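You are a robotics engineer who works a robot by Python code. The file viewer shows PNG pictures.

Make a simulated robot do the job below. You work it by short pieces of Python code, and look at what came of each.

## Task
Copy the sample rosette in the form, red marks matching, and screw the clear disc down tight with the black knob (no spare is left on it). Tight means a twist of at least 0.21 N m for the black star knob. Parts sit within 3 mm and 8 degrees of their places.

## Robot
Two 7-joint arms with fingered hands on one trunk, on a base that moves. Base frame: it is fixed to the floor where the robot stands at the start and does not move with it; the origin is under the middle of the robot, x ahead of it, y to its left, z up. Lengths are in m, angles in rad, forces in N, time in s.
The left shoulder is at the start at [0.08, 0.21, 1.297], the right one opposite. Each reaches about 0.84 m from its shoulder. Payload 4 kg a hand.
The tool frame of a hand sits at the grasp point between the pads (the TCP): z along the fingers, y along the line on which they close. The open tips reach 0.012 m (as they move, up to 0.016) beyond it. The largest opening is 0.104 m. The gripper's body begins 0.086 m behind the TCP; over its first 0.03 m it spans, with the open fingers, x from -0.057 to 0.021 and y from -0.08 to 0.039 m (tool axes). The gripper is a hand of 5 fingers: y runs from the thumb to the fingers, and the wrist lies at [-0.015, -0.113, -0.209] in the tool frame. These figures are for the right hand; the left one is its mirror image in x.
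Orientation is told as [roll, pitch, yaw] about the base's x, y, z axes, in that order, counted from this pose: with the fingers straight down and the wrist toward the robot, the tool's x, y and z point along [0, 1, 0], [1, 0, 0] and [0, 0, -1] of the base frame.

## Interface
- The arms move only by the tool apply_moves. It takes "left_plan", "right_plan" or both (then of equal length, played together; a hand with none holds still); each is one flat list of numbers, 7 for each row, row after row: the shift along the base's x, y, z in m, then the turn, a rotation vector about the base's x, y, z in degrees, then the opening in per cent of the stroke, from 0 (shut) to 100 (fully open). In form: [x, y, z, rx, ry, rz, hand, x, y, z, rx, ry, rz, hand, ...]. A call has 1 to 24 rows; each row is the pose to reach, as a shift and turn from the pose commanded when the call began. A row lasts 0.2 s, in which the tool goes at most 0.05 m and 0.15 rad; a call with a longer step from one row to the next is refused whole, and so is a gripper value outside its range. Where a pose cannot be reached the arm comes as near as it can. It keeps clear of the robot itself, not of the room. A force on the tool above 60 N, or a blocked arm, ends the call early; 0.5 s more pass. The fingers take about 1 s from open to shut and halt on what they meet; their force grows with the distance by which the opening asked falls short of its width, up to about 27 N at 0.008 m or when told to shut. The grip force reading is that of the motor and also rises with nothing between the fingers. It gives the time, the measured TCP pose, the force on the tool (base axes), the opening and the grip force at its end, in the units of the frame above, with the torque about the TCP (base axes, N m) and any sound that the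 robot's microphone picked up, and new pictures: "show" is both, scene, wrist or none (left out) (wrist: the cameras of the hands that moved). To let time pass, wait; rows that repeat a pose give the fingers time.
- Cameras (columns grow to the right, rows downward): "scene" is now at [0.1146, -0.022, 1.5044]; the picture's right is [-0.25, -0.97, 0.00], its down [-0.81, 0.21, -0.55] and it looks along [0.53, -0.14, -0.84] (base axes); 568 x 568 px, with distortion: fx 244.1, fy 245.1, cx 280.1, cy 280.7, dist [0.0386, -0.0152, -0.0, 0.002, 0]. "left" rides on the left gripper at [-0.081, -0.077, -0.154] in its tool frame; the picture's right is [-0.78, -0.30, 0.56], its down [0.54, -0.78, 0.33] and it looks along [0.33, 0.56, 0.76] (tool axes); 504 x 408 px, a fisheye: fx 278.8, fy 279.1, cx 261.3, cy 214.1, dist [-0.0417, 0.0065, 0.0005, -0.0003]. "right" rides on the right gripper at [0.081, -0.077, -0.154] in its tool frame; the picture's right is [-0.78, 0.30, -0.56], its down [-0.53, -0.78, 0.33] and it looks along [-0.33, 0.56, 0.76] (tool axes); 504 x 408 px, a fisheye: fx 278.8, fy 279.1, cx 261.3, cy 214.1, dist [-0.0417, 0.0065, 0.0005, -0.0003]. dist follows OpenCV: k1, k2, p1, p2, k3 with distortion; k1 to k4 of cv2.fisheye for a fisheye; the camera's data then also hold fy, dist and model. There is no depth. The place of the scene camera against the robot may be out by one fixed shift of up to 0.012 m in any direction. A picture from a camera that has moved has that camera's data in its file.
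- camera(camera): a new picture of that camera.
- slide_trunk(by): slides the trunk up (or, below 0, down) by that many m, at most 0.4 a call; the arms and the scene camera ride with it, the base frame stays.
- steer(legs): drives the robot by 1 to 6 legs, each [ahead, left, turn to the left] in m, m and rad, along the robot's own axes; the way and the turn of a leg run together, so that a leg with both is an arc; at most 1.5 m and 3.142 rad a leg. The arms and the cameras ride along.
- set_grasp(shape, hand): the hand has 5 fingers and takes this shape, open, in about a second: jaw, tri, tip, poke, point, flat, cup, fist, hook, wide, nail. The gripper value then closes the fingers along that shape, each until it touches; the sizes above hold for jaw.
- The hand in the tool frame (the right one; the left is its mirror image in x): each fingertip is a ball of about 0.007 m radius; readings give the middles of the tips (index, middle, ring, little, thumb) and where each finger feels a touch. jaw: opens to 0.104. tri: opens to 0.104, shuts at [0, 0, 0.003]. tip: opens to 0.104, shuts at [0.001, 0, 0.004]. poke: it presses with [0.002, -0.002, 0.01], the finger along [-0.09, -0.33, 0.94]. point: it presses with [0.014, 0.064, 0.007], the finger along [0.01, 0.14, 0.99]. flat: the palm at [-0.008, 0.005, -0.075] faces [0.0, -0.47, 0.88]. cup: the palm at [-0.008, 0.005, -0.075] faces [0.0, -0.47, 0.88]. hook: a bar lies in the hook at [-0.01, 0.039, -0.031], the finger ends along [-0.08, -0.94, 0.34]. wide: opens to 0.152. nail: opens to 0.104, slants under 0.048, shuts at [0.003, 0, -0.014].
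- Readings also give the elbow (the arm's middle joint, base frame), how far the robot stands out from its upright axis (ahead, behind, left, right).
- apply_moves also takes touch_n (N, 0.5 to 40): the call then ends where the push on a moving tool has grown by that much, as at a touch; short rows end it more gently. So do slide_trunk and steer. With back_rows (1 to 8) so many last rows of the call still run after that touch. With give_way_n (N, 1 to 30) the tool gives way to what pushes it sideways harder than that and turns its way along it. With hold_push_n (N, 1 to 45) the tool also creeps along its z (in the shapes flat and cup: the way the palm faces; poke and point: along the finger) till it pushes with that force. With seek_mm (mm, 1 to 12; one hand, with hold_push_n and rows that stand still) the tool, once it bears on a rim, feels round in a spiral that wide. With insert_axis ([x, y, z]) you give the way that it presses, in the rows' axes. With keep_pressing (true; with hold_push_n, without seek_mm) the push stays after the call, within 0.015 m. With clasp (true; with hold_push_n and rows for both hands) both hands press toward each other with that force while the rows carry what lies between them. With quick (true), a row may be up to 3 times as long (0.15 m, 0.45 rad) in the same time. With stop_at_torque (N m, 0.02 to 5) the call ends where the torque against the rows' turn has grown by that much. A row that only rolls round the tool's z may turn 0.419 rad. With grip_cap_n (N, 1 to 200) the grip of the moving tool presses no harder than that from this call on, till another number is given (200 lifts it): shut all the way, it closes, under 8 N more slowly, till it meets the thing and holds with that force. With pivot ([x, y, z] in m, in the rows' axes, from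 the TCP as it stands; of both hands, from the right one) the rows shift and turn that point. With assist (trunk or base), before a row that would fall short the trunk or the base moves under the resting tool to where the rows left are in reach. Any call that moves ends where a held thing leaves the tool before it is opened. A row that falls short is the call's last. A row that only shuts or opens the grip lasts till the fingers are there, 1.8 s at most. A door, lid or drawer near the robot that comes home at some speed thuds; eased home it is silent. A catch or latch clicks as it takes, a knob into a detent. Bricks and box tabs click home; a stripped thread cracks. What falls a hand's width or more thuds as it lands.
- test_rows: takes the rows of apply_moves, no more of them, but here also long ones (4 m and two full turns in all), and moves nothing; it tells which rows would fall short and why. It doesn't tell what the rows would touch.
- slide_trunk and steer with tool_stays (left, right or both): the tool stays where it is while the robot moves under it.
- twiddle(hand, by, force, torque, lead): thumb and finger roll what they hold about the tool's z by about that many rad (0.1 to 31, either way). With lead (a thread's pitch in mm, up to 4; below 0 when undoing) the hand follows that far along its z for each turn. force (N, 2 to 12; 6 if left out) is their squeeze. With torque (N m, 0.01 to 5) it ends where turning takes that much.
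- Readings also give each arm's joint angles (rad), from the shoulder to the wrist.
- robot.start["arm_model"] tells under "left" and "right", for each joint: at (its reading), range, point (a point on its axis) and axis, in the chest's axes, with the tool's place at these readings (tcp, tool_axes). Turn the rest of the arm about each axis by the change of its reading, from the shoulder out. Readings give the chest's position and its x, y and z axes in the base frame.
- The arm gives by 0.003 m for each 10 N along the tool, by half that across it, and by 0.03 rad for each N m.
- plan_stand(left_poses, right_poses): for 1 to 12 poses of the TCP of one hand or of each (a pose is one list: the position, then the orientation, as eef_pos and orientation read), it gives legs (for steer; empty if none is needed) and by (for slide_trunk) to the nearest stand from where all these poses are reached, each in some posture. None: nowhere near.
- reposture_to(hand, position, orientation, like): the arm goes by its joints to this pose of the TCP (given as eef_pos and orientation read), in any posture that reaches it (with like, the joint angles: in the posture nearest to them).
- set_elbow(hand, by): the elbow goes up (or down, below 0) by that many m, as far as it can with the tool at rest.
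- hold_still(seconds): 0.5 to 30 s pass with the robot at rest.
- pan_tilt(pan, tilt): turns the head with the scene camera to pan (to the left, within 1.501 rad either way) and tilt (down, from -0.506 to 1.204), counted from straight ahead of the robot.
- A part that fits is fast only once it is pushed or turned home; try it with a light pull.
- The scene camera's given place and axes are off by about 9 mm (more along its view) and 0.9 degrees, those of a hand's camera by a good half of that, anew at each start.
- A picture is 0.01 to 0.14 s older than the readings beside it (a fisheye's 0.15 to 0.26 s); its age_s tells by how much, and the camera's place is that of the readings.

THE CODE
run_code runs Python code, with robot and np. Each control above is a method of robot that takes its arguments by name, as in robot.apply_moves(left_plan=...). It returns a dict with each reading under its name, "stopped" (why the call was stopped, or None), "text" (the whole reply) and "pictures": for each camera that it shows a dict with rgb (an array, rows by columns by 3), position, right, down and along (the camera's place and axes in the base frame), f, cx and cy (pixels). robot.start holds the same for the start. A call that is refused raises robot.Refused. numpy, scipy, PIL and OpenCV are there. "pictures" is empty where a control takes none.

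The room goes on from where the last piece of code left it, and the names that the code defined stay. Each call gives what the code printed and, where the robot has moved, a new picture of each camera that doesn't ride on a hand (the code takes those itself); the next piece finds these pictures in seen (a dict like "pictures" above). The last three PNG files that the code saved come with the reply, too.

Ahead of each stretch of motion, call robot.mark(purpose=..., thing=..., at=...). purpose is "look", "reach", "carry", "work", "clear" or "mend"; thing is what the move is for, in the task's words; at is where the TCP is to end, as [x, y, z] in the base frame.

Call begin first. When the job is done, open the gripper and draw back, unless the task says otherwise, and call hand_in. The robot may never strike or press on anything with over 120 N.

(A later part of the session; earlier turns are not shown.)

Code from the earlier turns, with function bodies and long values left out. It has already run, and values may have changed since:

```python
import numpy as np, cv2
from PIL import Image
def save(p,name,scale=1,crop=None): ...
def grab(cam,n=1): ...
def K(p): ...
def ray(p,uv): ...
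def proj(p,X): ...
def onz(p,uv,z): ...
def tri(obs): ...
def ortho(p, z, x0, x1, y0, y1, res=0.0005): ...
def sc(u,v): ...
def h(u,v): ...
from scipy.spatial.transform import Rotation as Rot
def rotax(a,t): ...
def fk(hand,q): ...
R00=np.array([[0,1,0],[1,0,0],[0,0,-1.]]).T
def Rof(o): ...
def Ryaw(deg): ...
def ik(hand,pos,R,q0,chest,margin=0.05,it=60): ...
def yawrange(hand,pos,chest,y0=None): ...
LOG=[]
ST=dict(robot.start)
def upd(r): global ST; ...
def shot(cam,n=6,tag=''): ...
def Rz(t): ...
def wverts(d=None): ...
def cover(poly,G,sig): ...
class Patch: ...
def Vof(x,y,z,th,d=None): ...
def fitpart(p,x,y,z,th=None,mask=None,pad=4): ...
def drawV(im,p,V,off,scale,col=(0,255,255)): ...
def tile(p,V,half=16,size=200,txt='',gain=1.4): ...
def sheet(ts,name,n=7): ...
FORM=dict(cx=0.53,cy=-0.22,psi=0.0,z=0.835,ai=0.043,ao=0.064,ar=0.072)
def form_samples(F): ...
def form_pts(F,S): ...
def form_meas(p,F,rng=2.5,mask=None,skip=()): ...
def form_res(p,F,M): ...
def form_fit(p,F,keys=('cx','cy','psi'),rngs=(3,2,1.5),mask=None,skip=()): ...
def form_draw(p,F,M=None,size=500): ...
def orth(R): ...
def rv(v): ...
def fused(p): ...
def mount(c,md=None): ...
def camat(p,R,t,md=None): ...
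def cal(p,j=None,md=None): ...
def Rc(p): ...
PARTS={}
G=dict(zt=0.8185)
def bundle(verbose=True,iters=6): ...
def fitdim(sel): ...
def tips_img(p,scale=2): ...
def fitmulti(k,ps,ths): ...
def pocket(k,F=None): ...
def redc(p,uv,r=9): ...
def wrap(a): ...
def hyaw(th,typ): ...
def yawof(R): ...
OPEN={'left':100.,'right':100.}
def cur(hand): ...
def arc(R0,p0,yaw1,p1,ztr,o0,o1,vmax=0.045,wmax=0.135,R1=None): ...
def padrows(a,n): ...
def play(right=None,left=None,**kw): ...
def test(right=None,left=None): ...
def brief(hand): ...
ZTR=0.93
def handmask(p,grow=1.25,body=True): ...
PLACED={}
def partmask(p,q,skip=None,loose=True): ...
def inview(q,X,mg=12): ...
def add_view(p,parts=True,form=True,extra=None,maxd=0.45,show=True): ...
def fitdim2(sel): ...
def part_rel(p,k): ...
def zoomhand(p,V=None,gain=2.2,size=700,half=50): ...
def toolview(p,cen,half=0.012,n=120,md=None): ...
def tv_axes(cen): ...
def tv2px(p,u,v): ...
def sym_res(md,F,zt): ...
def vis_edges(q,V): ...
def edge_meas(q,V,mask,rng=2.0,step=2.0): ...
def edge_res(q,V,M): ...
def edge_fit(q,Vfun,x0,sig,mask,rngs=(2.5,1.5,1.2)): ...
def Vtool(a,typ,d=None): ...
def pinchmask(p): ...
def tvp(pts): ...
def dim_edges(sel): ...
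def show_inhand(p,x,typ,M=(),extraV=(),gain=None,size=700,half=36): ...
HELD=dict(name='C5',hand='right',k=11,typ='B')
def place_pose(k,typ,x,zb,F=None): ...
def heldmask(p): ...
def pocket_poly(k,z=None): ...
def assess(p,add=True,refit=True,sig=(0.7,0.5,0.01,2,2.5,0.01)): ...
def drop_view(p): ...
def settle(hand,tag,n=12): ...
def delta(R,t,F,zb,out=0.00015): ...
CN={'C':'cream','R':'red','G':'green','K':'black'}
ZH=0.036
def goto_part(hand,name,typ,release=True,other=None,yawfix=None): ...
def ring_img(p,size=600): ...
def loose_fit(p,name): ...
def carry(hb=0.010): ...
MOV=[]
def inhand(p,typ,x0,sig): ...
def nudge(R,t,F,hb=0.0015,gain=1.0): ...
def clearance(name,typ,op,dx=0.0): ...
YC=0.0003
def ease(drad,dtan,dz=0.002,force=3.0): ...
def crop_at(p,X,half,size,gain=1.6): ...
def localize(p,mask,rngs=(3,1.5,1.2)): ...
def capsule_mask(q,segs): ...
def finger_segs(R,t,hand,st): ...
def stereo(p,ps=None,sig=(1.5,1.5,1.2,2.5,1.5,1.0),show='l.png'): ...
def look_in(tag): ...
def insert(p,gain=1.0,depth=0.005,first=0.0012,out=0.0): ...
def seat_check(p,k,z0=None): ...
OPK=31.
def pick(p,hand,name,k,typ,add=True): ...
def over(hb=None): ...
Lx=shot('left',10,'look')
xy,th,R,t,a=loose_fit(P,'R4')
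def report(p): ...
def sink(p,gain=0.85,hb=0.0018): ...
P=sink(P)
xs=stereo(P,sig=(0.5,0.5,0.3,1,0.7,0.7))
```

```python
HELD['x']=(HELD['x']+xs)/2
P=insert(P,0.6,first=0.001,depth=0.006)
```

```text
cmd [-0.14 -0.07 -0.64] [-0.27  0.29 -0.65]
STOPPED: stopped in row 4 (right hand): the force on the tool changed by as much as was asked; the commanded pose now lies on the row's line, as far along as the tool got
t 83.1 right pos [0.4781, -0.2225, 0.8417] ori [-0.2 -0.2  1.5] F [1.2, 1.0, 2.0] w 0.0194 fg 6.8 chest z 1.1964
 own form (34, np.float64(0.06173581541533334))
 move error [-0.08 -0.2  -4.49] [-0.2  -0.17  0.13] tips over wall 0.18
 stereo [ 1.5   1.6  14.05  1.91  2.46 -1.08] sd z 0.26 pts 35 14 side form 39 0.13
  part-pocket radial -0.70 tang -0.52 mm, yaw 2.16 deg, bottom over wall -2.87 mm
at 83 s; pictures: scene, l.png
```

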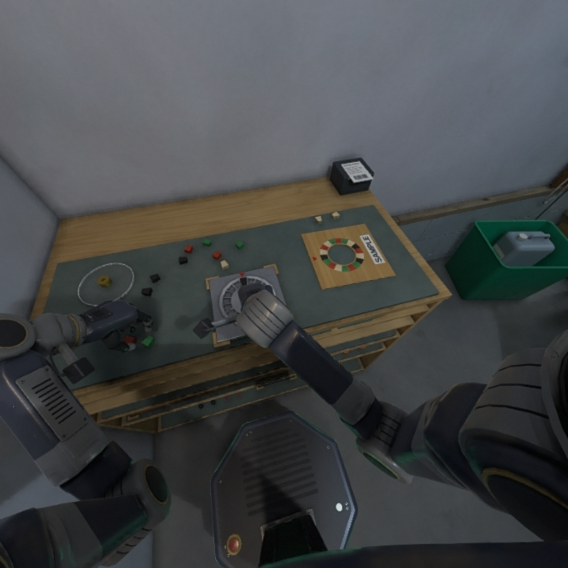

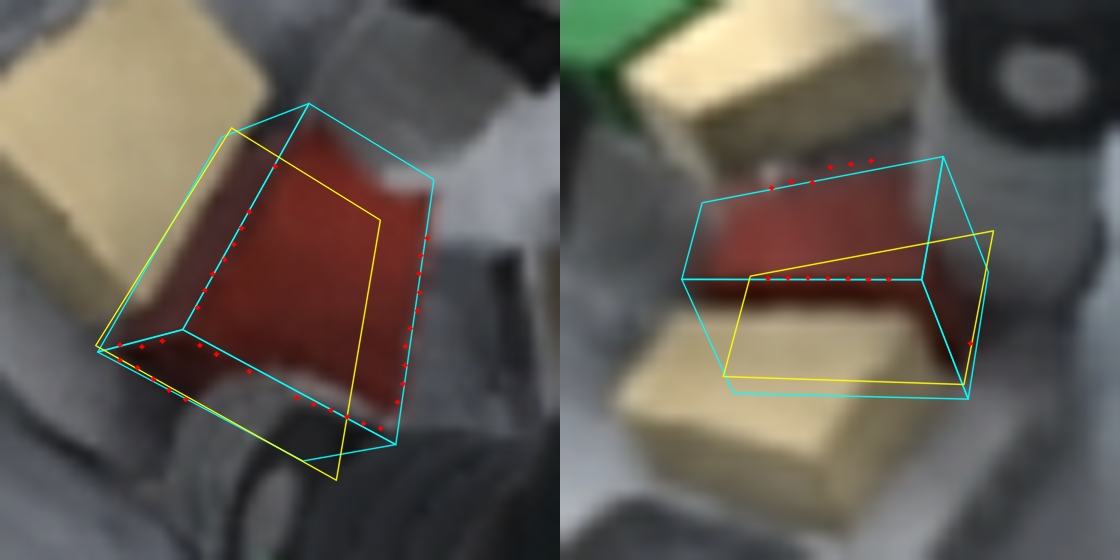

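```python
def last(cam): return [p for p in LOG if p['cam']==cam][-1]
def goto_part(hand,name,typ,release=True,other=None,yawfix=None):
    R0,t0=cal(last(hand))['Tc']
    y1=hyaw(PARTS[name]['th'],typ) if yawfix is None else yawfix;R1=Rz(y1)@R00;p1=np.r_[PARTS[name]['xy']-R1[:2,1]*YC,G['zt']+ZH]
    if release:
        robot.mark(purpose='clear',thing=CN[HELD['name'][0]]+' part in its pocket',at=t0.round(4).tolist())
        play(**{hand:[[0,0,0,0,0,0,28]]});PLACED[HELD['k']]=HELD['name']
    robot.mark(purpose='reach',thing=CN[name[0]]+' part',at=p1.round(4).tolist())
    a=arc(R0,t0,y1,p1,ZTR,OPEN[hand],OPK);play(**{hand:a});assert not ST['stopped'];p=settle(hand,'hover '+name,10);brief(hand);return p
def carry(hb=0.010):
    hd=HELD['hand'];R0,t0=cal(last(hd))['Tc'];xy,a=pocket(HELD['k']);x=HELD['x']
    y1=wrap(a-np.radians(x[3])-(np.pi if HELD['typ']=='B' else 0));R1=Rz(y1)@R00;t1=np.r_[xy,FORM['z']+hb]-R1@Vtool(x,HELD['typ'])[:4].mean(0)
    u=t1[:2]-t0[:2];t1[:2]-=0.001*u/np.linalg.norm(u)   # long moves land about 1 mm beyond their aim
    robot.mark(purpose='carry',thing=CN[HELD['name'][0]]+' part to its pocket in the form',at=(t1-[0,0,hb+0.003]).round(4).tolist())
    play(**{hd:arc(R0,t0,y1,t1,ZTR,0,0)});assert not ST['stopped'];p=settle(hd,'hover pocket %d'%HELD['k']);brief(hd);HELD['tp']=t1;return p
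def side_ring(cam,size=600):
    Lx=shot(cam,8,'look');localize(Lx,handmask(Lx)|partmask(Lx,cal(Lx)));return ring_img(Lx,size)
P=goto_part('right','C3','A');RI=side_ring('left')
g=pick(P,'right','C3',17,'A');P=over();xs=stereo(P)
save(np.hstack([cv2.resize(RI,(400,400)),np.array(Image.open('s.png'))]),'s.png')
```

```text
t 88.7 right pos [0.7907, -0.5088, 0.8494] ori [-0.1  0.3  2.2] F [-0.8, 0.0, -0.6] w 0.0335 fg 0.0 chest z 1.1969
  C3 shift [-1.1  0.9] dth -0.8 c 3.3 dist 0.22
 loose C3 [ 0.7904 -0.5075] th 1.1 edge corr [ 0.01  0.03 -0.36] vs map 1.4 mm
t 91.6 right pos [0.7894, -0.5077, 0.8279] ori [ 0.1 -0.2  1.2] F [-0.5, -0.9, 0.0] w 0.0188 fg 7.0 chest z 1.1969
 touch [[0.0001, 0.0121, 0.0034], None, None, None, [0.0002, -0.0099, 0.0034]]
 in hand [-0.14  0.34 14.74 -0.4  -0.   -0.  ] 47 landing err [-0.7 -0.6  0.3]
t 95.7 right pos [0.5904, -0.2355, 0.8537] ori [ -0.1   0.1 -18.9] F [-0.2, 0.1, -0.4] w 0.0195 fg 7.1 chest z 1.1978
 form 33 pts, med 0.14 shift mm [-0.2693 -0.2307] deg -0.13
  C1 shift [-0.2 -0.5] dth 1.3 c 1.6 dist 0.23
  G1 shift [ 0.1 -0.4] dth -0.4 c 1.7 dist 0.30
  G2 shift [-0.  -0.6] dth -0.5 c 1.3 dist 0.29
  K1 shift [-0.2 -0.6] dth 0.9 c 1.6 dist 0.27
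  R1 shift [ 0.  -0.6] dth -1.0 c 1.6 dist 0.30
  R2 shift [-0.1 -0.5] dth -0.1 c 1.9 dist 0.26
rms 0.59 left [ 2.7  5.   6.2 -0.3 10.2  0.1] [0.4 0.4 0.8 1.  1.  0.9] right [-3.1  0.5 -0.7 -5.3 -4.   7.8] [0.2 0.3 0.7 0.5 0.5 0.7]
 form [ 536.27 -218.28   21.12  829.37   44.61   67.42   75.07  812.82] [0.23 0.18 0.73 0.68 0.04 0.05 0.05 0.66] jit [0.53 0.4  0.53 0.33 0.24 0.42]
 local form shift [-0.    0.01] 33
 in hand [-0.14  0.34 14.74 -0.16 -0.   -0.  ] -> [-0.65  0.58 14.74  0.45  0.61 -0.  ] 42
 part-pocket radial 1.92 tang 0.86 mm, yaw 0.41 deg, bottom over wall 9.65 mm
landing [ 1.38  1.49 -0.85]
 stereo [-0.79  0.7  15.04  0.36  1.04  0.77] sd z 0.29 pts 40 13 side form 41 0.13
  part-pocket radial 1.90 tang 0.80 mm, yaw 0.33 deg, bottom over wall 9.35 mm
at 96 s; pictures: scene, r.png, l.png, s.png
```

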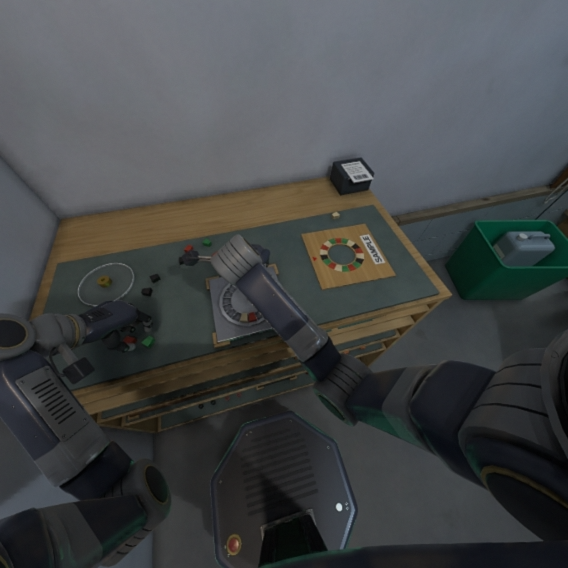

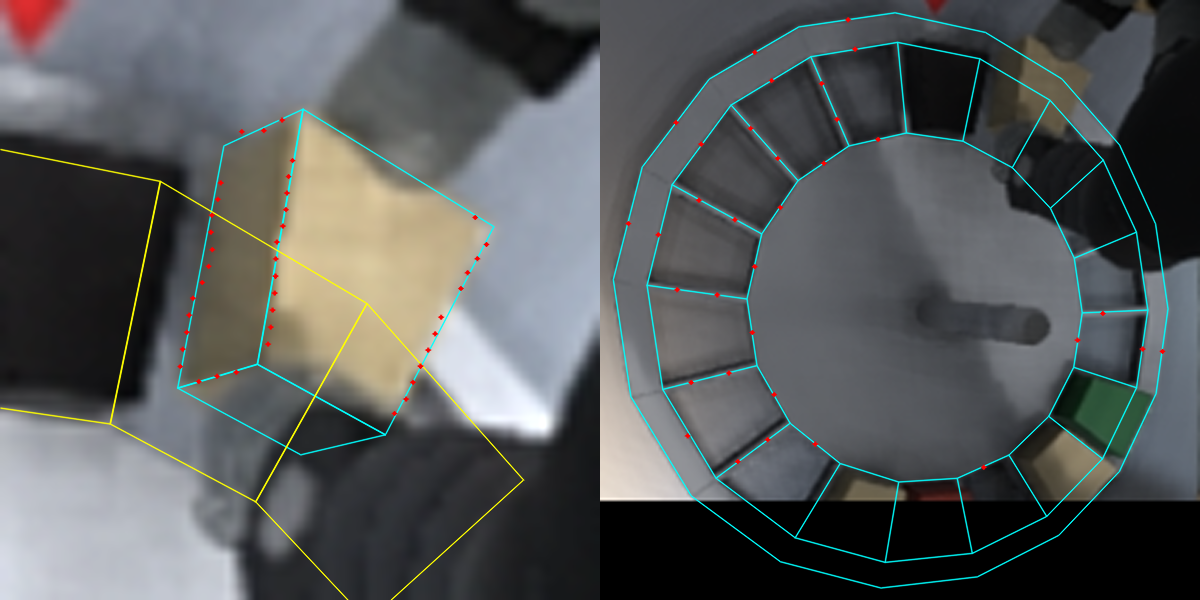

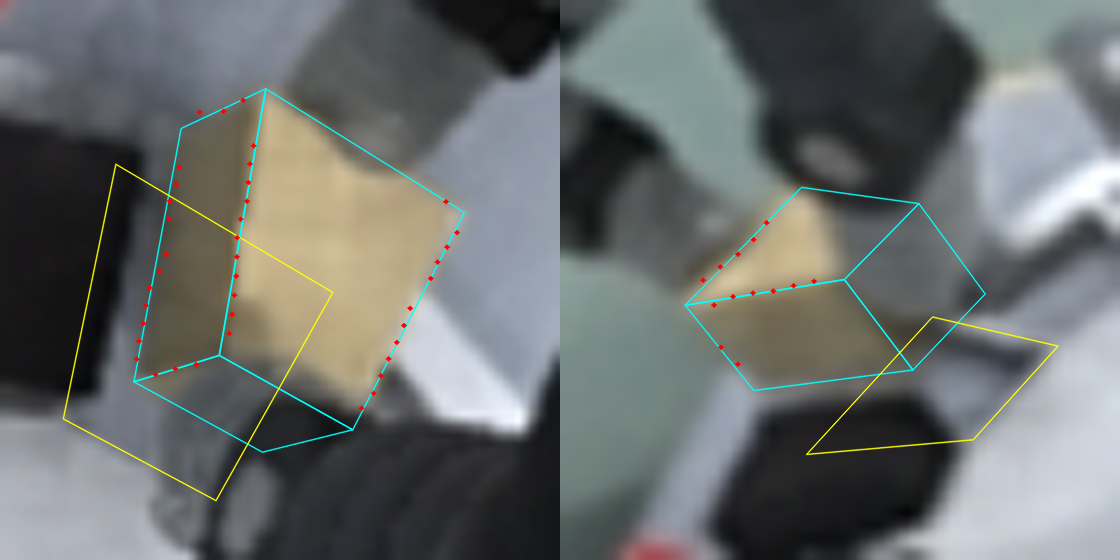

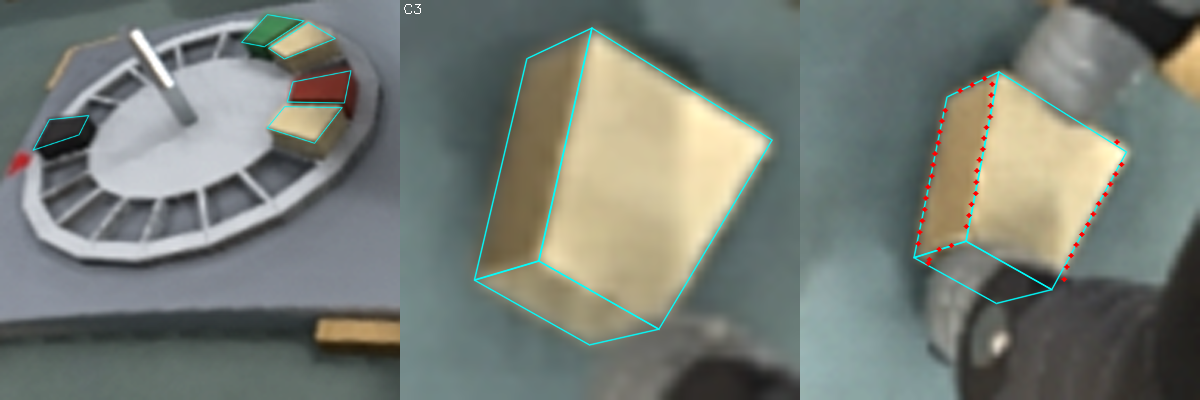

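```python
def finish(P,xs,gain=0.8):
    HELD['x']=xs.copy();HELD['x'][4]*=0.6
    P=sink(P,gain);assert not ST['stopped'];xs=stereo(P,sig=(0.4,0.4,0.25,0.8,0.5,0.5));HELD['x']=(HELD['x']+xs)/2;e,hb=report(P)
    assert np.linalg.norm(e)<2.0 and hb>0.2
    return insert(P,0.7,first=min(0.001,hb*1e-3),depth=0.006)
P=finish(P,xs)
```

```text
cmd [-1.66 -0.06 -7.55] [ 0.01 -0.16 -0.32]
t 97.1 right pos [0.5882, -0.2367, 0.8464] ori [ -0.1   0.1 -18.9] F [-0.5, -0.1, -0.1] w 0.0195 fg 7.1 chest z 1.1978
 own form (32, np.float64(0.10061616620628203))
 move error [-0.26 -1.    0.56] [0.   0.13 0.34]
 => radial 0.44 tang -0.89 mm, yaw 0.34 deg, bottom over wall 2.36 mm
 stereo [-0.78  0.78 15.04  1.08  0.8   0.94] sd z 0.21 pts 30 12 side form 39 0.12
  part-pocket radial 0.49 tang -0.86 mm, yaw 1.07 deg, bottom over wall 2.35 mm
 => radial 0.46 tang -0.87 mm, yaw 0.70 deg, bottom over wall 2.36 mm
 cmd [-0.13  0.69 -1.36] [-0.   -0.13 -0.7 ]
STOPPED: stopped in row 4 (right hand): the force on the tool changed by as much as was asked; the commanded pose now lies on the row's line, as far along as the tool got
t 98.6 right pos [0.589, -0.2358, 0.8421] ori [ -0.1   0.3 -19.8] F [-0.6, -0.5, -0.2] w 0.0194 fg 7.1 chest z 1.1978
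 own form (31, np.float64(0.11496039389420568))
 move error [-0.17 -0.1  -4.26] [-0.01  0.16 -0.25] tips over wall 0.78
 stereo [-0.91  1.17 15.16  1.24 -0.4   1.3 ] sd z 0.29 pts 29 10 side form 38 0.12
  part-pocket radial 0.32 tang -0.75 mm, yaw 0.25 deg, bottom over wall -3.38 mm
at 99 s; pictures: scene, l.png
```

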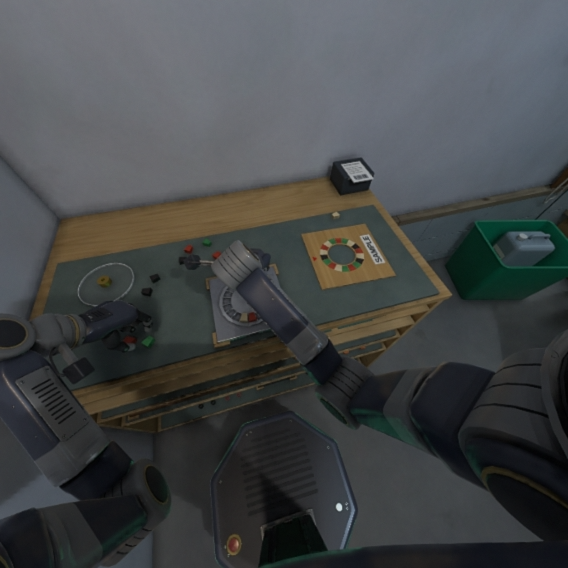

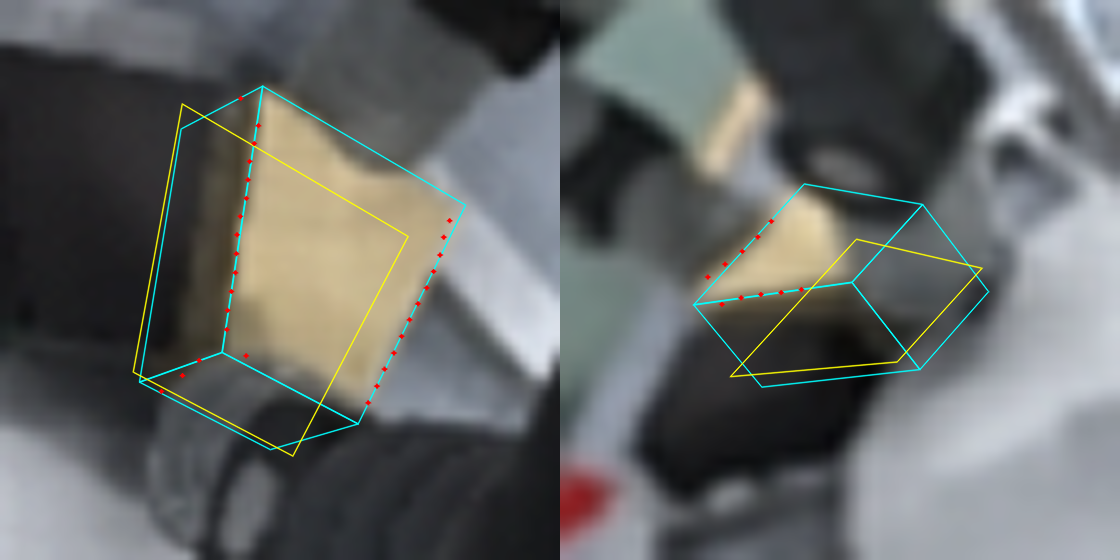

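```python
OPK=29.5
P=goto_part('right','C1','B');RI=side_ring('left')
g=pick(P,'right','C1',15,'B')
save(np.hstack([cv2.resize(RI,(400,400)),np.array(Image.open('s.png'))]),'s.png')
R0_,t0_=cal(last('right'))['Tc'];a=arc(R0_,t0_,hyaw(pocket(15)[1],'B'),np.r_[pocket(15)[0],0.848],ZTR,0,0);print(len(a),test(right=a))
```

```text
t 102.6 right pos [0.6748, -0.1684, 0.8496] ori [ 0.1 -0.2 12.1] F [-0.3, -0.4, 0.7] w 0.0319 fg 0.1 chest z 1.1978
  C1 shift [-0.1  0.4] dth 0.6 c 3.2 dist 0.22
  G1 shift [1.2 0.6] dth -0.2 c 1.2 dist 0.27
  K1 shift [0.5 0.9] dth 1.1 c 1.8 dist 0.24
  K2 shift [0.5 1.2] dth 0.8 c 1.7 dist 0.25
  K3 shift [0.2 1.5] dth 2.3 c 3.2 dist 0.25
  R1 shift [0.9 0.9] dth -0.7 c 1.4 dist 0.26
  R2 shift [0.5 0.6] dth -0.2 c 2.3 dist 0.23
 loose C1 [ 0.6754 -0.1703] th -166.4 edge corr [ 0.31 -0.15  0.93] vs map 0.3 mm
t 105.4 right pos [0.6753, -0.1724, 0.8268] ori [ 0.1 -0.1 13.5] F [-0.4, 0.2, -0.5] w 0.0182 fg 6.8 chest z 1.1978
 touch [[0.0021, 0.0109, 0.0033], None, None, None, [0.0004, -0.0115, 0.0024]]
 in hand [ 1.85 -0.98 14.41  1.84  0.    0.  ] 50 landing err [ 0.5 -1.4 -0.1]
18 every row is in reach
right fingertips at the last pose, as now bent (base frame): [[0.556, -0.254, 0.844], [0.574, -0.264, 0.903], [0.589, -0.259, 0.911], [0.598, -0.253, 0.917], [0.574, -0.282, 0.845]]
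at 105 s; pictures: scene, s.png
```

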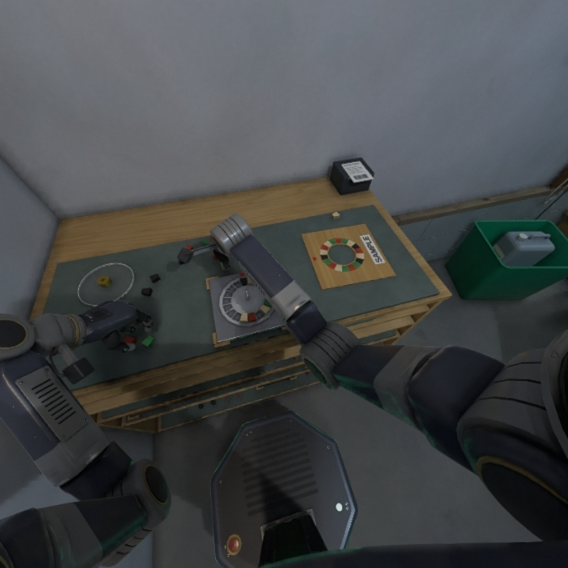

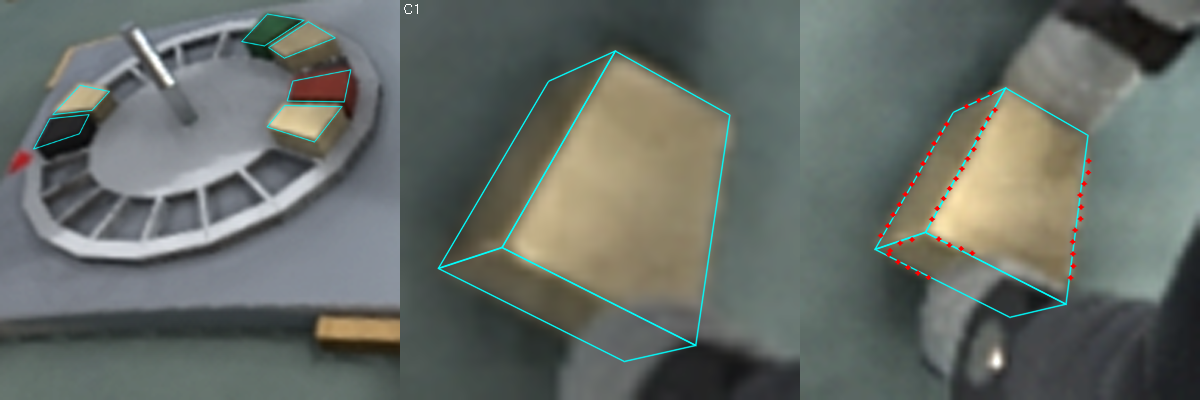

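```python
HELD['x'][5]=1.5
P=over();xs=stereo(P)
```

```text
t 109.9 right pos [0.5668, -0.2637, 0.8476] ori [  0.1   0.  120.9] F [0.2, -0.5, 0.6] w 0.0192 fg 7.1 chest z 1.1969
 form 21 pts, med 0.05 shift mm [ 0.2667 -0.3654] deg 0.15
  G2 shift [ 1.1 -0. ] dth -2.5 c 2.2 dist 0.31
rms 0.60 left [ 2.7  5.   6.2 -0.5 10.3  0. ] [0.4 0.4 0.8 1.  1.  0.9] right [-3.2  0.5 -0.6 -5.5 -3.9  7.6] [0.2 0.2 0.7 0.5 0.4 0.7]
 form [ 536.35 -218.29   21.3   829.33   44.61   67.42   75.07  812.83] [0.2  0.16 0.71 0.67 0.03 0.05 0.05 0.66] jit [0.52 0.41 0.51 0.32 0.24 0.42]
 local form shift [-0.01 -0.01] 21
 in hand [ 1.85 -0.98 14.41  0.74  0.    1.5 ] -> [ 2.28 -0.79 14.41  0.36 -0.55  1.5 ] 50
 part-pocket radial -0.63 tang 0.26 mm, yaw -0.04 deg, bottom over wall 2.73 mm
landing [-0.39  0.03 -1.31]
 stereo [ 2.86 -1.34 13.08  0.33 -0.85  0.66] sd z 0.43 pts 49 6 side form 34 0.11
  part-pocket radial -0.22 tang -0.28 mm, yaw -0.07 deg, bottom over wall 4.06 mm
at 110 s; pictures: scene, r.png, l.png
```

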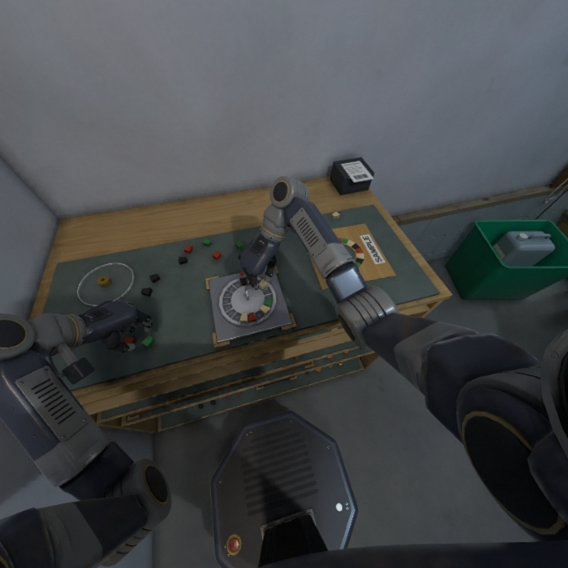

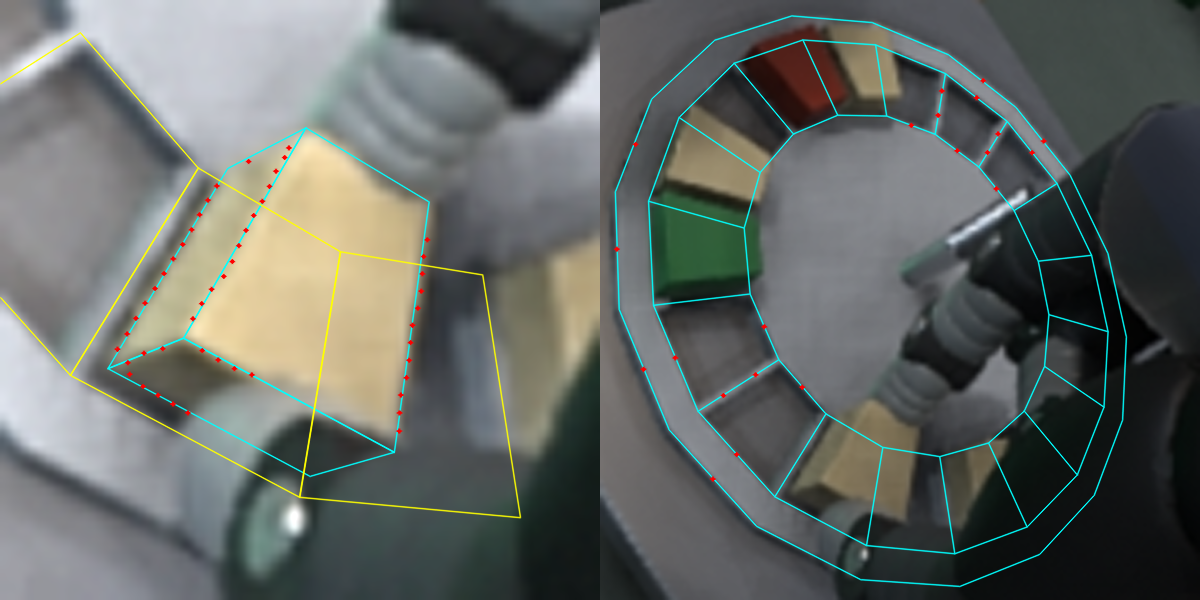

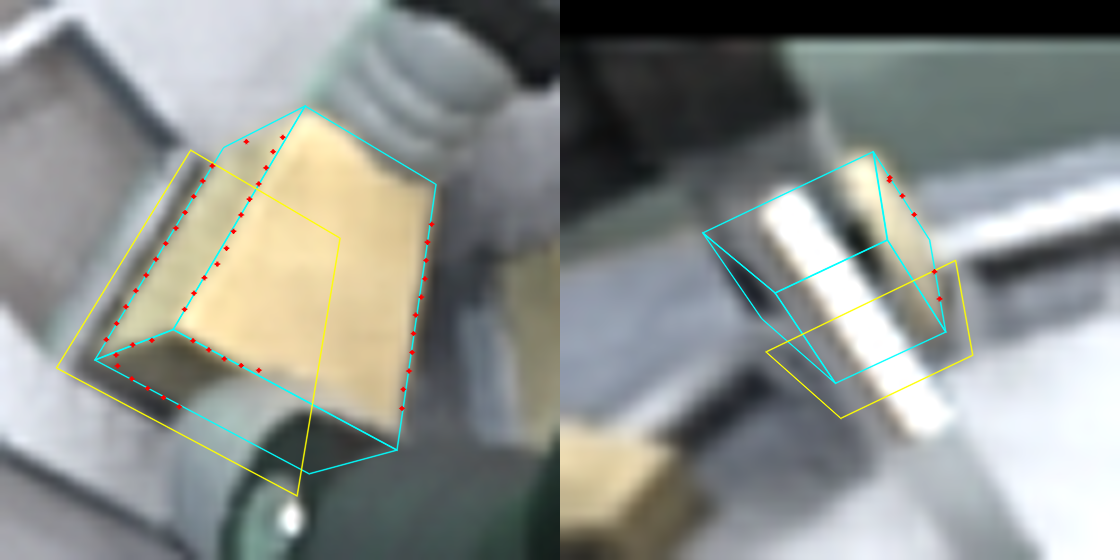

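```python
HELD['x']=(HELD['x']+xs)/2;report(P)
P=insert(P,0.85,first=0.0015,depth=0.0055)
```

```text
=> radial -0.42 tang -0.02 mm, yaw -0.06 deg, bottom over wall 3.40 mm
 cmd [ 0.17 -0.3  -1.89] [-0.01 -0.13  0.05]
STOPPED: stopped in row 4 (right hand): the force on the tool changed by as much as was asked; the commanded pose now lies on the row's line, as far along as the tool got
t 111.3 right pos [0.5671, -0.2631, 0.8421] ori [  0.1   0.  120.9] F [-0.2, -0.7, -0.4] w 0.0172 fg 7.9 chest z 1.1968
 own form (21, np.float64(0.08591931599177481))
 move error [-0.19  0.66 -2.35] [ 0.01  0.1  -0.09] tips over wall 1.89
 stereo [ 2.11 -1.28 13.13 -2.46  3.49  2.06] sd z 0.43 pts 39 3 side form 34 0.09
  part-pocket radial -0.36 tang -0.11 mm, yaw -2.83 deg, bottom over wall -0.21 mm
at 111 s; pictures: scene, l.png
```

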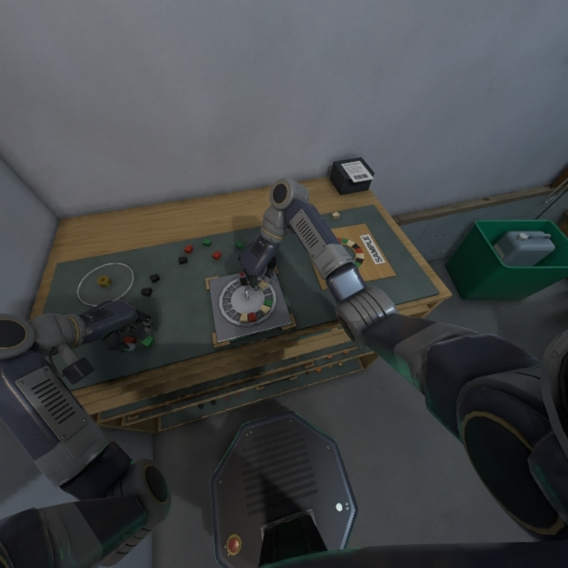

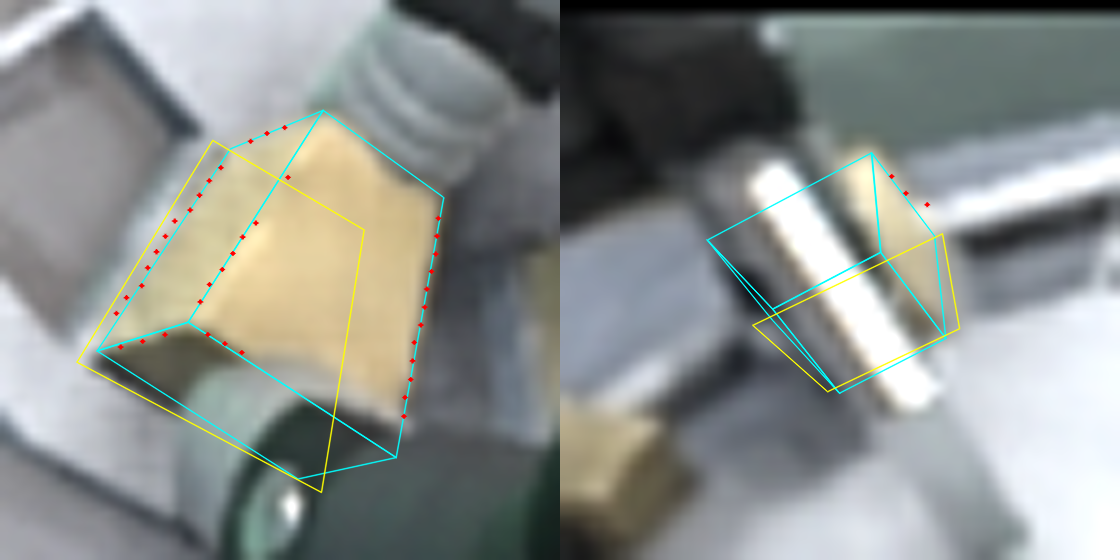

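```python
def lift_shift(drad,dtan,dyaw,dz=0.0012):
    hd=HELD['hand'];a=pocket(HELD['k'])[1];d=Rz(a)[:2,:2]@np.array([drad,dtan])*1e-3;t=cal(last(hd))['Tc'][1]
    robot.mark(purpose='mend',thing=CN[HELD['name'][0]]+' part resting on the edge of its pocket',at=(t+[*d,-0.001]).round(4).tolist())
    play(**{hd:[[*d*0.3,dz,0,0,dyaw*0.4,0],[*d,dz,0,0,dyaw,0]]});return look_in('low')
HELD['x']=np.array([2.11,-1.28,13.0,-2.46,3.49,1.5])
P=lift_shift(0.5,0.15,2.2);xs=stereo(P,sig=(1,1,0.2,2,2,0.7))
```

```text
t 112.6 right pos [0.5671, -0.264, 0.8442] ori [ -0.1   0.3 123. ] F [0.5, 0.1, 0.1] w 0.0175 fg 7.3 chest z 1.1969
 own form (18, np.float64(0.046056744459109525))
 stereo [ 2.58 -1.63 12.84 -2.03  5.04  2.04] sd z 0.23 pts 48 4 side form 34 0.11
  part-pocket radial 1.40 tang -1.31 mm, yaw -0.24 deg, bottom over wall 1.60 mm
at 113 s; pictures: scene, l.png
```

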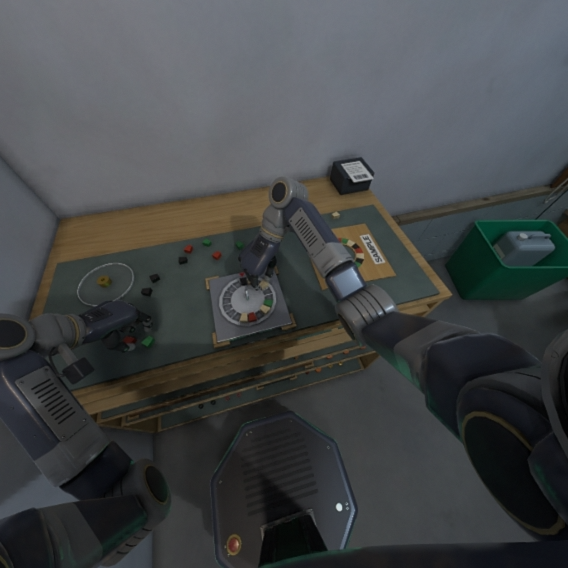

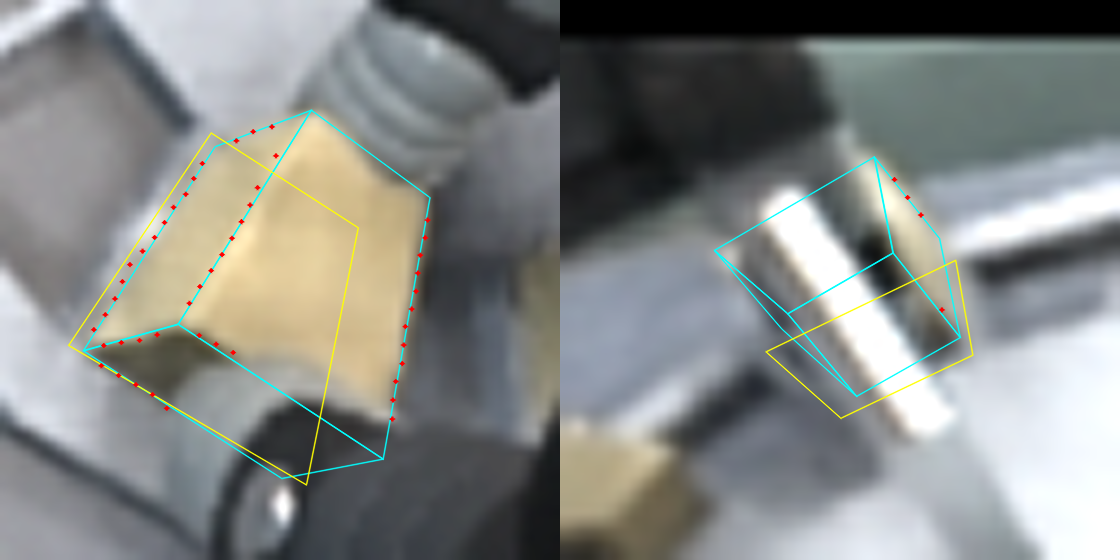

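```python
print((cal(P)['Tc'][1]-cal([p for p in LOG if p['cam']=='right'][-2])['Tc'][1])*1e3)
HELD['x']=np.array([2.5,-1.5,12.95,-2.1,4.6,1.8]);report(P)
P=sink(P,0.7,hb=0.0015);xs=stereo(P,sig=(0.6,0.6,0.15,1,1,0.5))
```

```text
[ 0.1284 -1.3579  1.507 ]
 => radial 1.23 tang -1.16 mm, yaw -0.32 deg, bottom over wall 1.48 mm
 cmd [0.27 1.15 0.01] [0.1  0.25 0.4 ]
t 113.7 right pos [0.5663, -0.2628, 0.8427] ori [  0.2  -0.1 122.9] F [-1.1, -0.9, 0.3] w 0.0168 fg 7.4 chest z 1.1969
 own form (17, np.float64(0.04424608884120999))
 move error [ 0.02  0.48 -0.43] [-0.02  0.26 -0.41]
 => radial -0.09 tang -0.16 mm, yaw -0.33 deg, bottom over wall 1.08 mm
 stereo [ 2.49 -1.99 12.87 -2.72  4.39  2.13] sd z 0.19 pts 45 5 side form 34 0.12
  part-pocket radial 0.46 tang -0.10 mm, yaw -0.94 deg, bottom over wall 1.16 mm
at 114 s; pictures: scene, l.png
```

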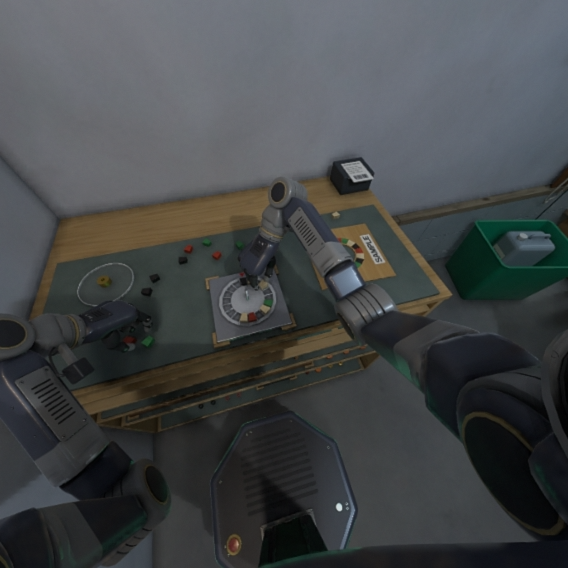

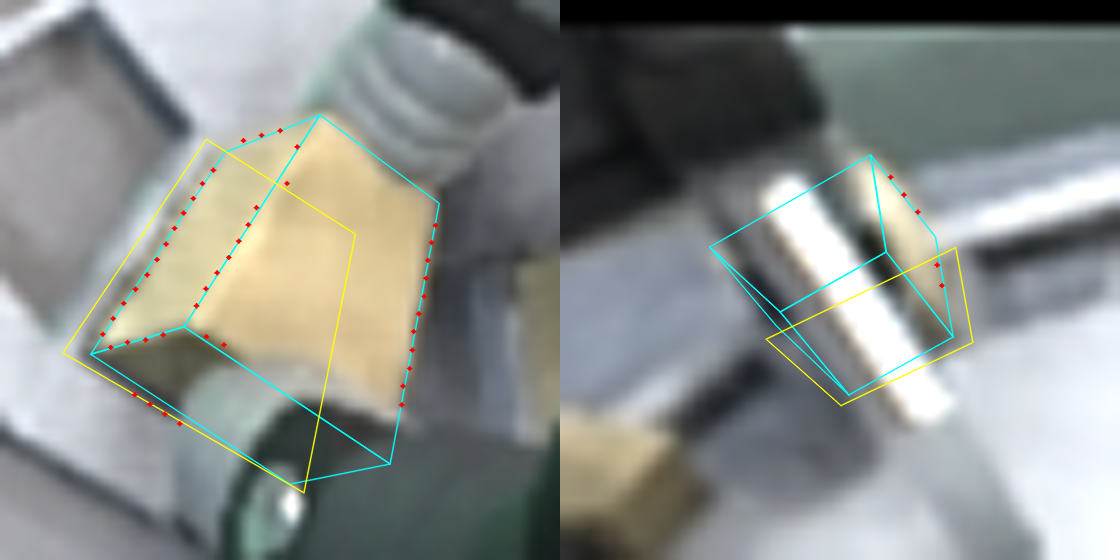

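```python
P=insert(P,0.0,first=0.0005,depth=0.005)
```

```text
cmd [ 0.    0.   -0.57] [ 0.02 -0.26  0.41]
STOPPED: stopped in row 4 (right hand): the force on the tool changed by as much as was asked; the commanded pose now lies on the row's line, as far along as the tool got
t 115.0 right pos [0.5682, -0.2632, 0.8415] ori [  0.    0.2 123.8] F [0.2, 0.2, 0.8] w 0.0168 fg 7.0 chest z 1.1969
 own form (18, np.float64(0.06382705427000945))
 move error [ 0.27 -0.54 -1.03] [-0.15 -0.08  0.39] tips over wall 1.38
 stereo [ 1.97 -1.32 13.25 -2.31  3.9   1.85] sd z 0.45 pts 46 2 side form 34 0.09
  part-pocket radial 0.42 tang 0.51 mm, yaw 0.25 deg, bottom over wall -0.83 mm
at 115 s; pictures: scene, l.png
```

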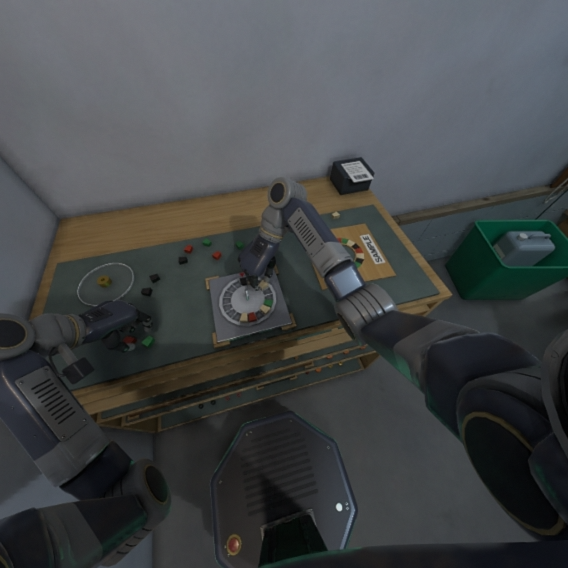

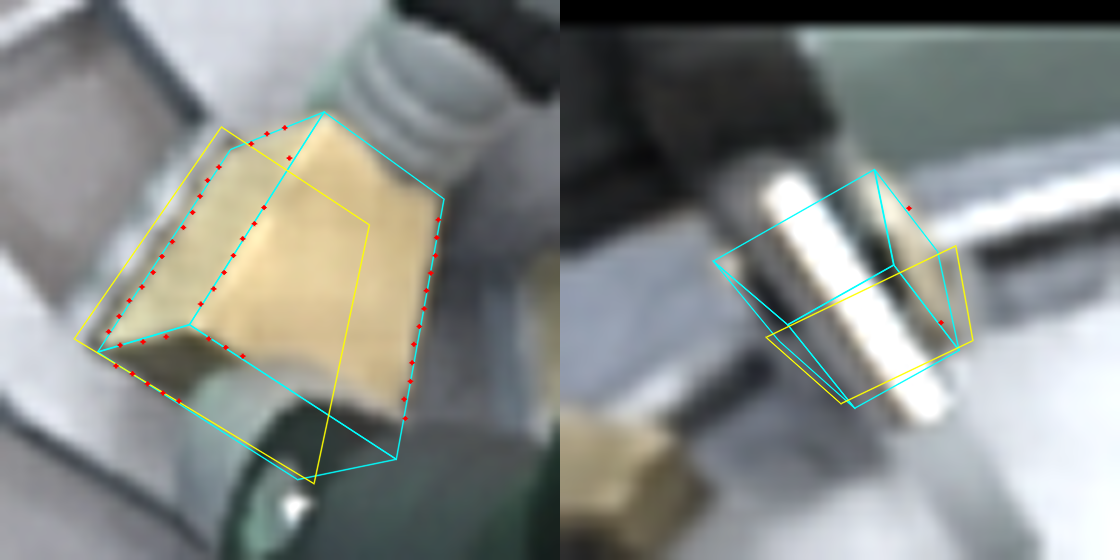

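```python
def slide_in(drad,dtan,force=3.0):
    hd=HELD['hand'];a=pocket(HELD['k'])[1];d=Rz(a)[:2,:2]@np.array([drad,dtan])*1e-3;t0=cal(last(hd))['Tc'][1]
    robot.mark(purpose='mend',thing=CN[HELD['name'][0]]+' part catching the edge of its pocket',at=(t0+[*d,-0.001]).round(4).tolist())
    play(**{hd:[[*d*0.5,0,0,0,0,0],[*d,-0.0002,0,0,0,0],[*d,-0.001,0,0,0,0],[*d,-0.0025,0,0,0,0],[*d,-0.004,0,0,0,0]]},touch_n=force)
    p=look_in('in pocket');t2=cal(p)['Tc'][1];print(' moved',(Rz(-a)@(t2-t0)*1e3).round(2),'tips over wall %.2f'%((t2[2]-0.011-FORM['z'])*1e3));stereo(p,sig=(1,1,0.3,2,1.5,0.7));return p
P=slide_in(-0.7,-0.3)
```

```text
STOPPED: stopped in row 5 (right hand): the force on the tool changed by as much as was asked; the commanded pose now lies on the row's line, as far along as the tool got
t 116.4 right pos [0.5679, -0.263, 0.8412] ori [  0.    0.2 123.8] F [-0.4, 0.3, 0.3] w 0.0158 fg 7.3 chest z 1.1969
 own form (18, np.float64(0.07635502553114908))
 moved [-0.56  0.1  -0.09] tips over wall 1.29
 stereo [ 1.85 -1.86 13.12 -0.98  5.7   1.68] sd z 0.35 pts 45 2 side form 34 0.1
  part-pocket radial 0.39 tang 0.45 mm, yaw 1.58 deg, bottom over wall -0.77 mm
at 116 s; pictures: scene, l.png
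```

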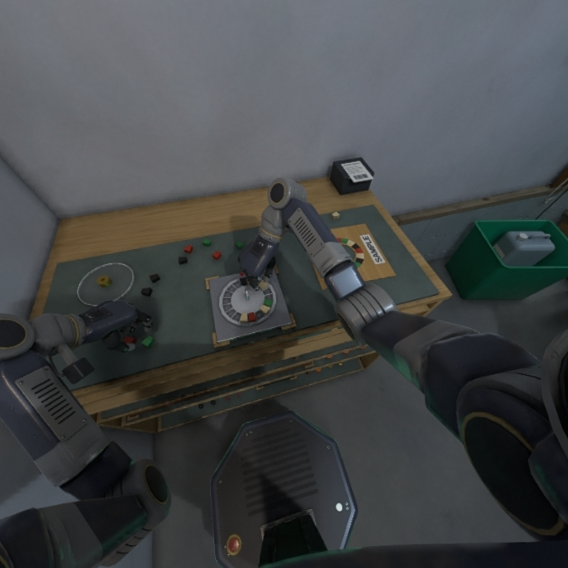

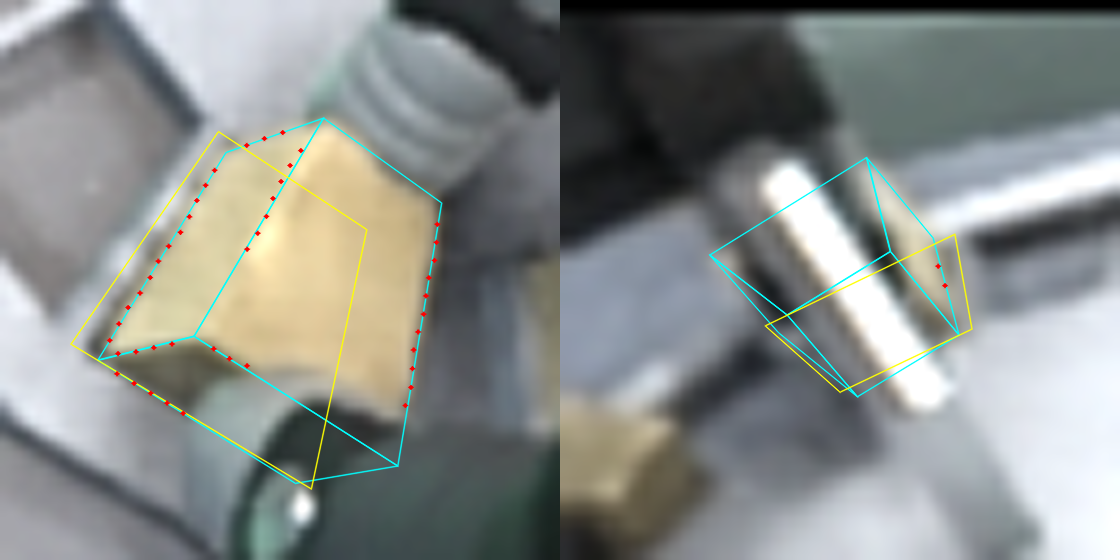

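```python
HELD['x']=np.array([1.85,-1.86,13.1,-0.98,5.7,1.7])
P=lift_shift(-0.75,-0.35,-1.2,dz=0.0009);xs=stereo(P,sig=(1,1,0.2,2,2,0.5));print((Rz(-pocket(15)[1])@(cal(P)['Tc'][1]-cal([p for p in LOG if p['cam']=='right'][-2])['Tc'][1]))*1e3)
```

```text
t 118.0 right pos [0.5657, -0.2628, 0.8421] ori [  0.2   0.2 122.7] F [1.5, -2.0, 0.3] w 0.0154 fg 6.9 chest z 1.1969
 own form (17, np.float64(0.0524305492895191))
 stereo [ 1.43 -3.08 13.12 -0.52  3.37  2.05] sd z 0.26 pts 47 1 side form 34 0.09
  part-pocket radial 0.42 tang 0.43 mm, yaw 0.97 deg, bottom over wall -0.50 mm
[-1.182  -0.8027  0.2935]
at 118 s; pictures: scene, l.png
```

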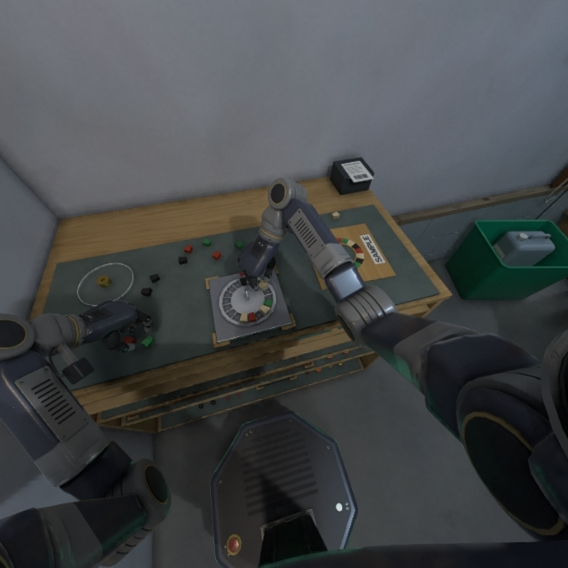

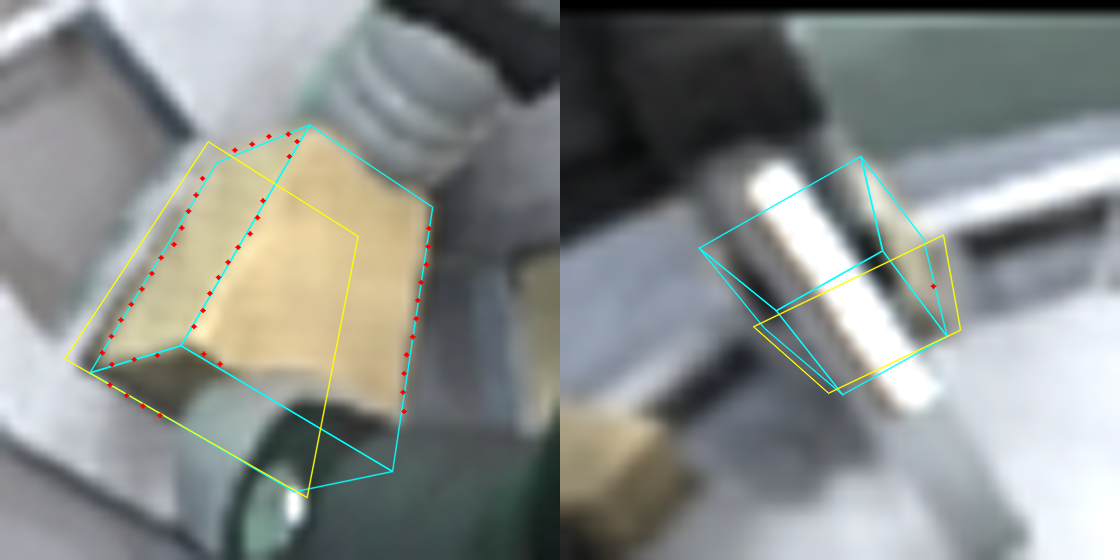

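```python
a=pocket(15)[1];d=Rz(a)[:2,:2]@np.array([1.0,0.4])*1e-3
robot.mark(purpose='clear',thing='cream part in its pocket',at=(cal(P)['Tc'][1]+[*d,-0.0004]).round(4).tolist())
play(right=[[*d,-0.0004,0,0,0,0],[*d,-0.0004,0,0,0,28]])
P=settle('right','released');brief('right');print(localize(P,handmask(P)|heldmask(P)|partmask(P,cal(P))));Lx=shot('left',8,'side');Lx['j']=[p for p in LOG if p['cam']=='left' and 'j' in p][-1]['j'];seat_check([P,Lx],15)
```

```text
t 120.2 right pos [0.5663, -0.2628, 0.8419] ori [  0.2   0.2 122.7] F [-0.7, 0.1, 0.0] w 0.0296 fg 0.0 chest z 1.1969
(16, np.float64(0.06071803234284154))
at 120 s; pictures: scene, l.png
```

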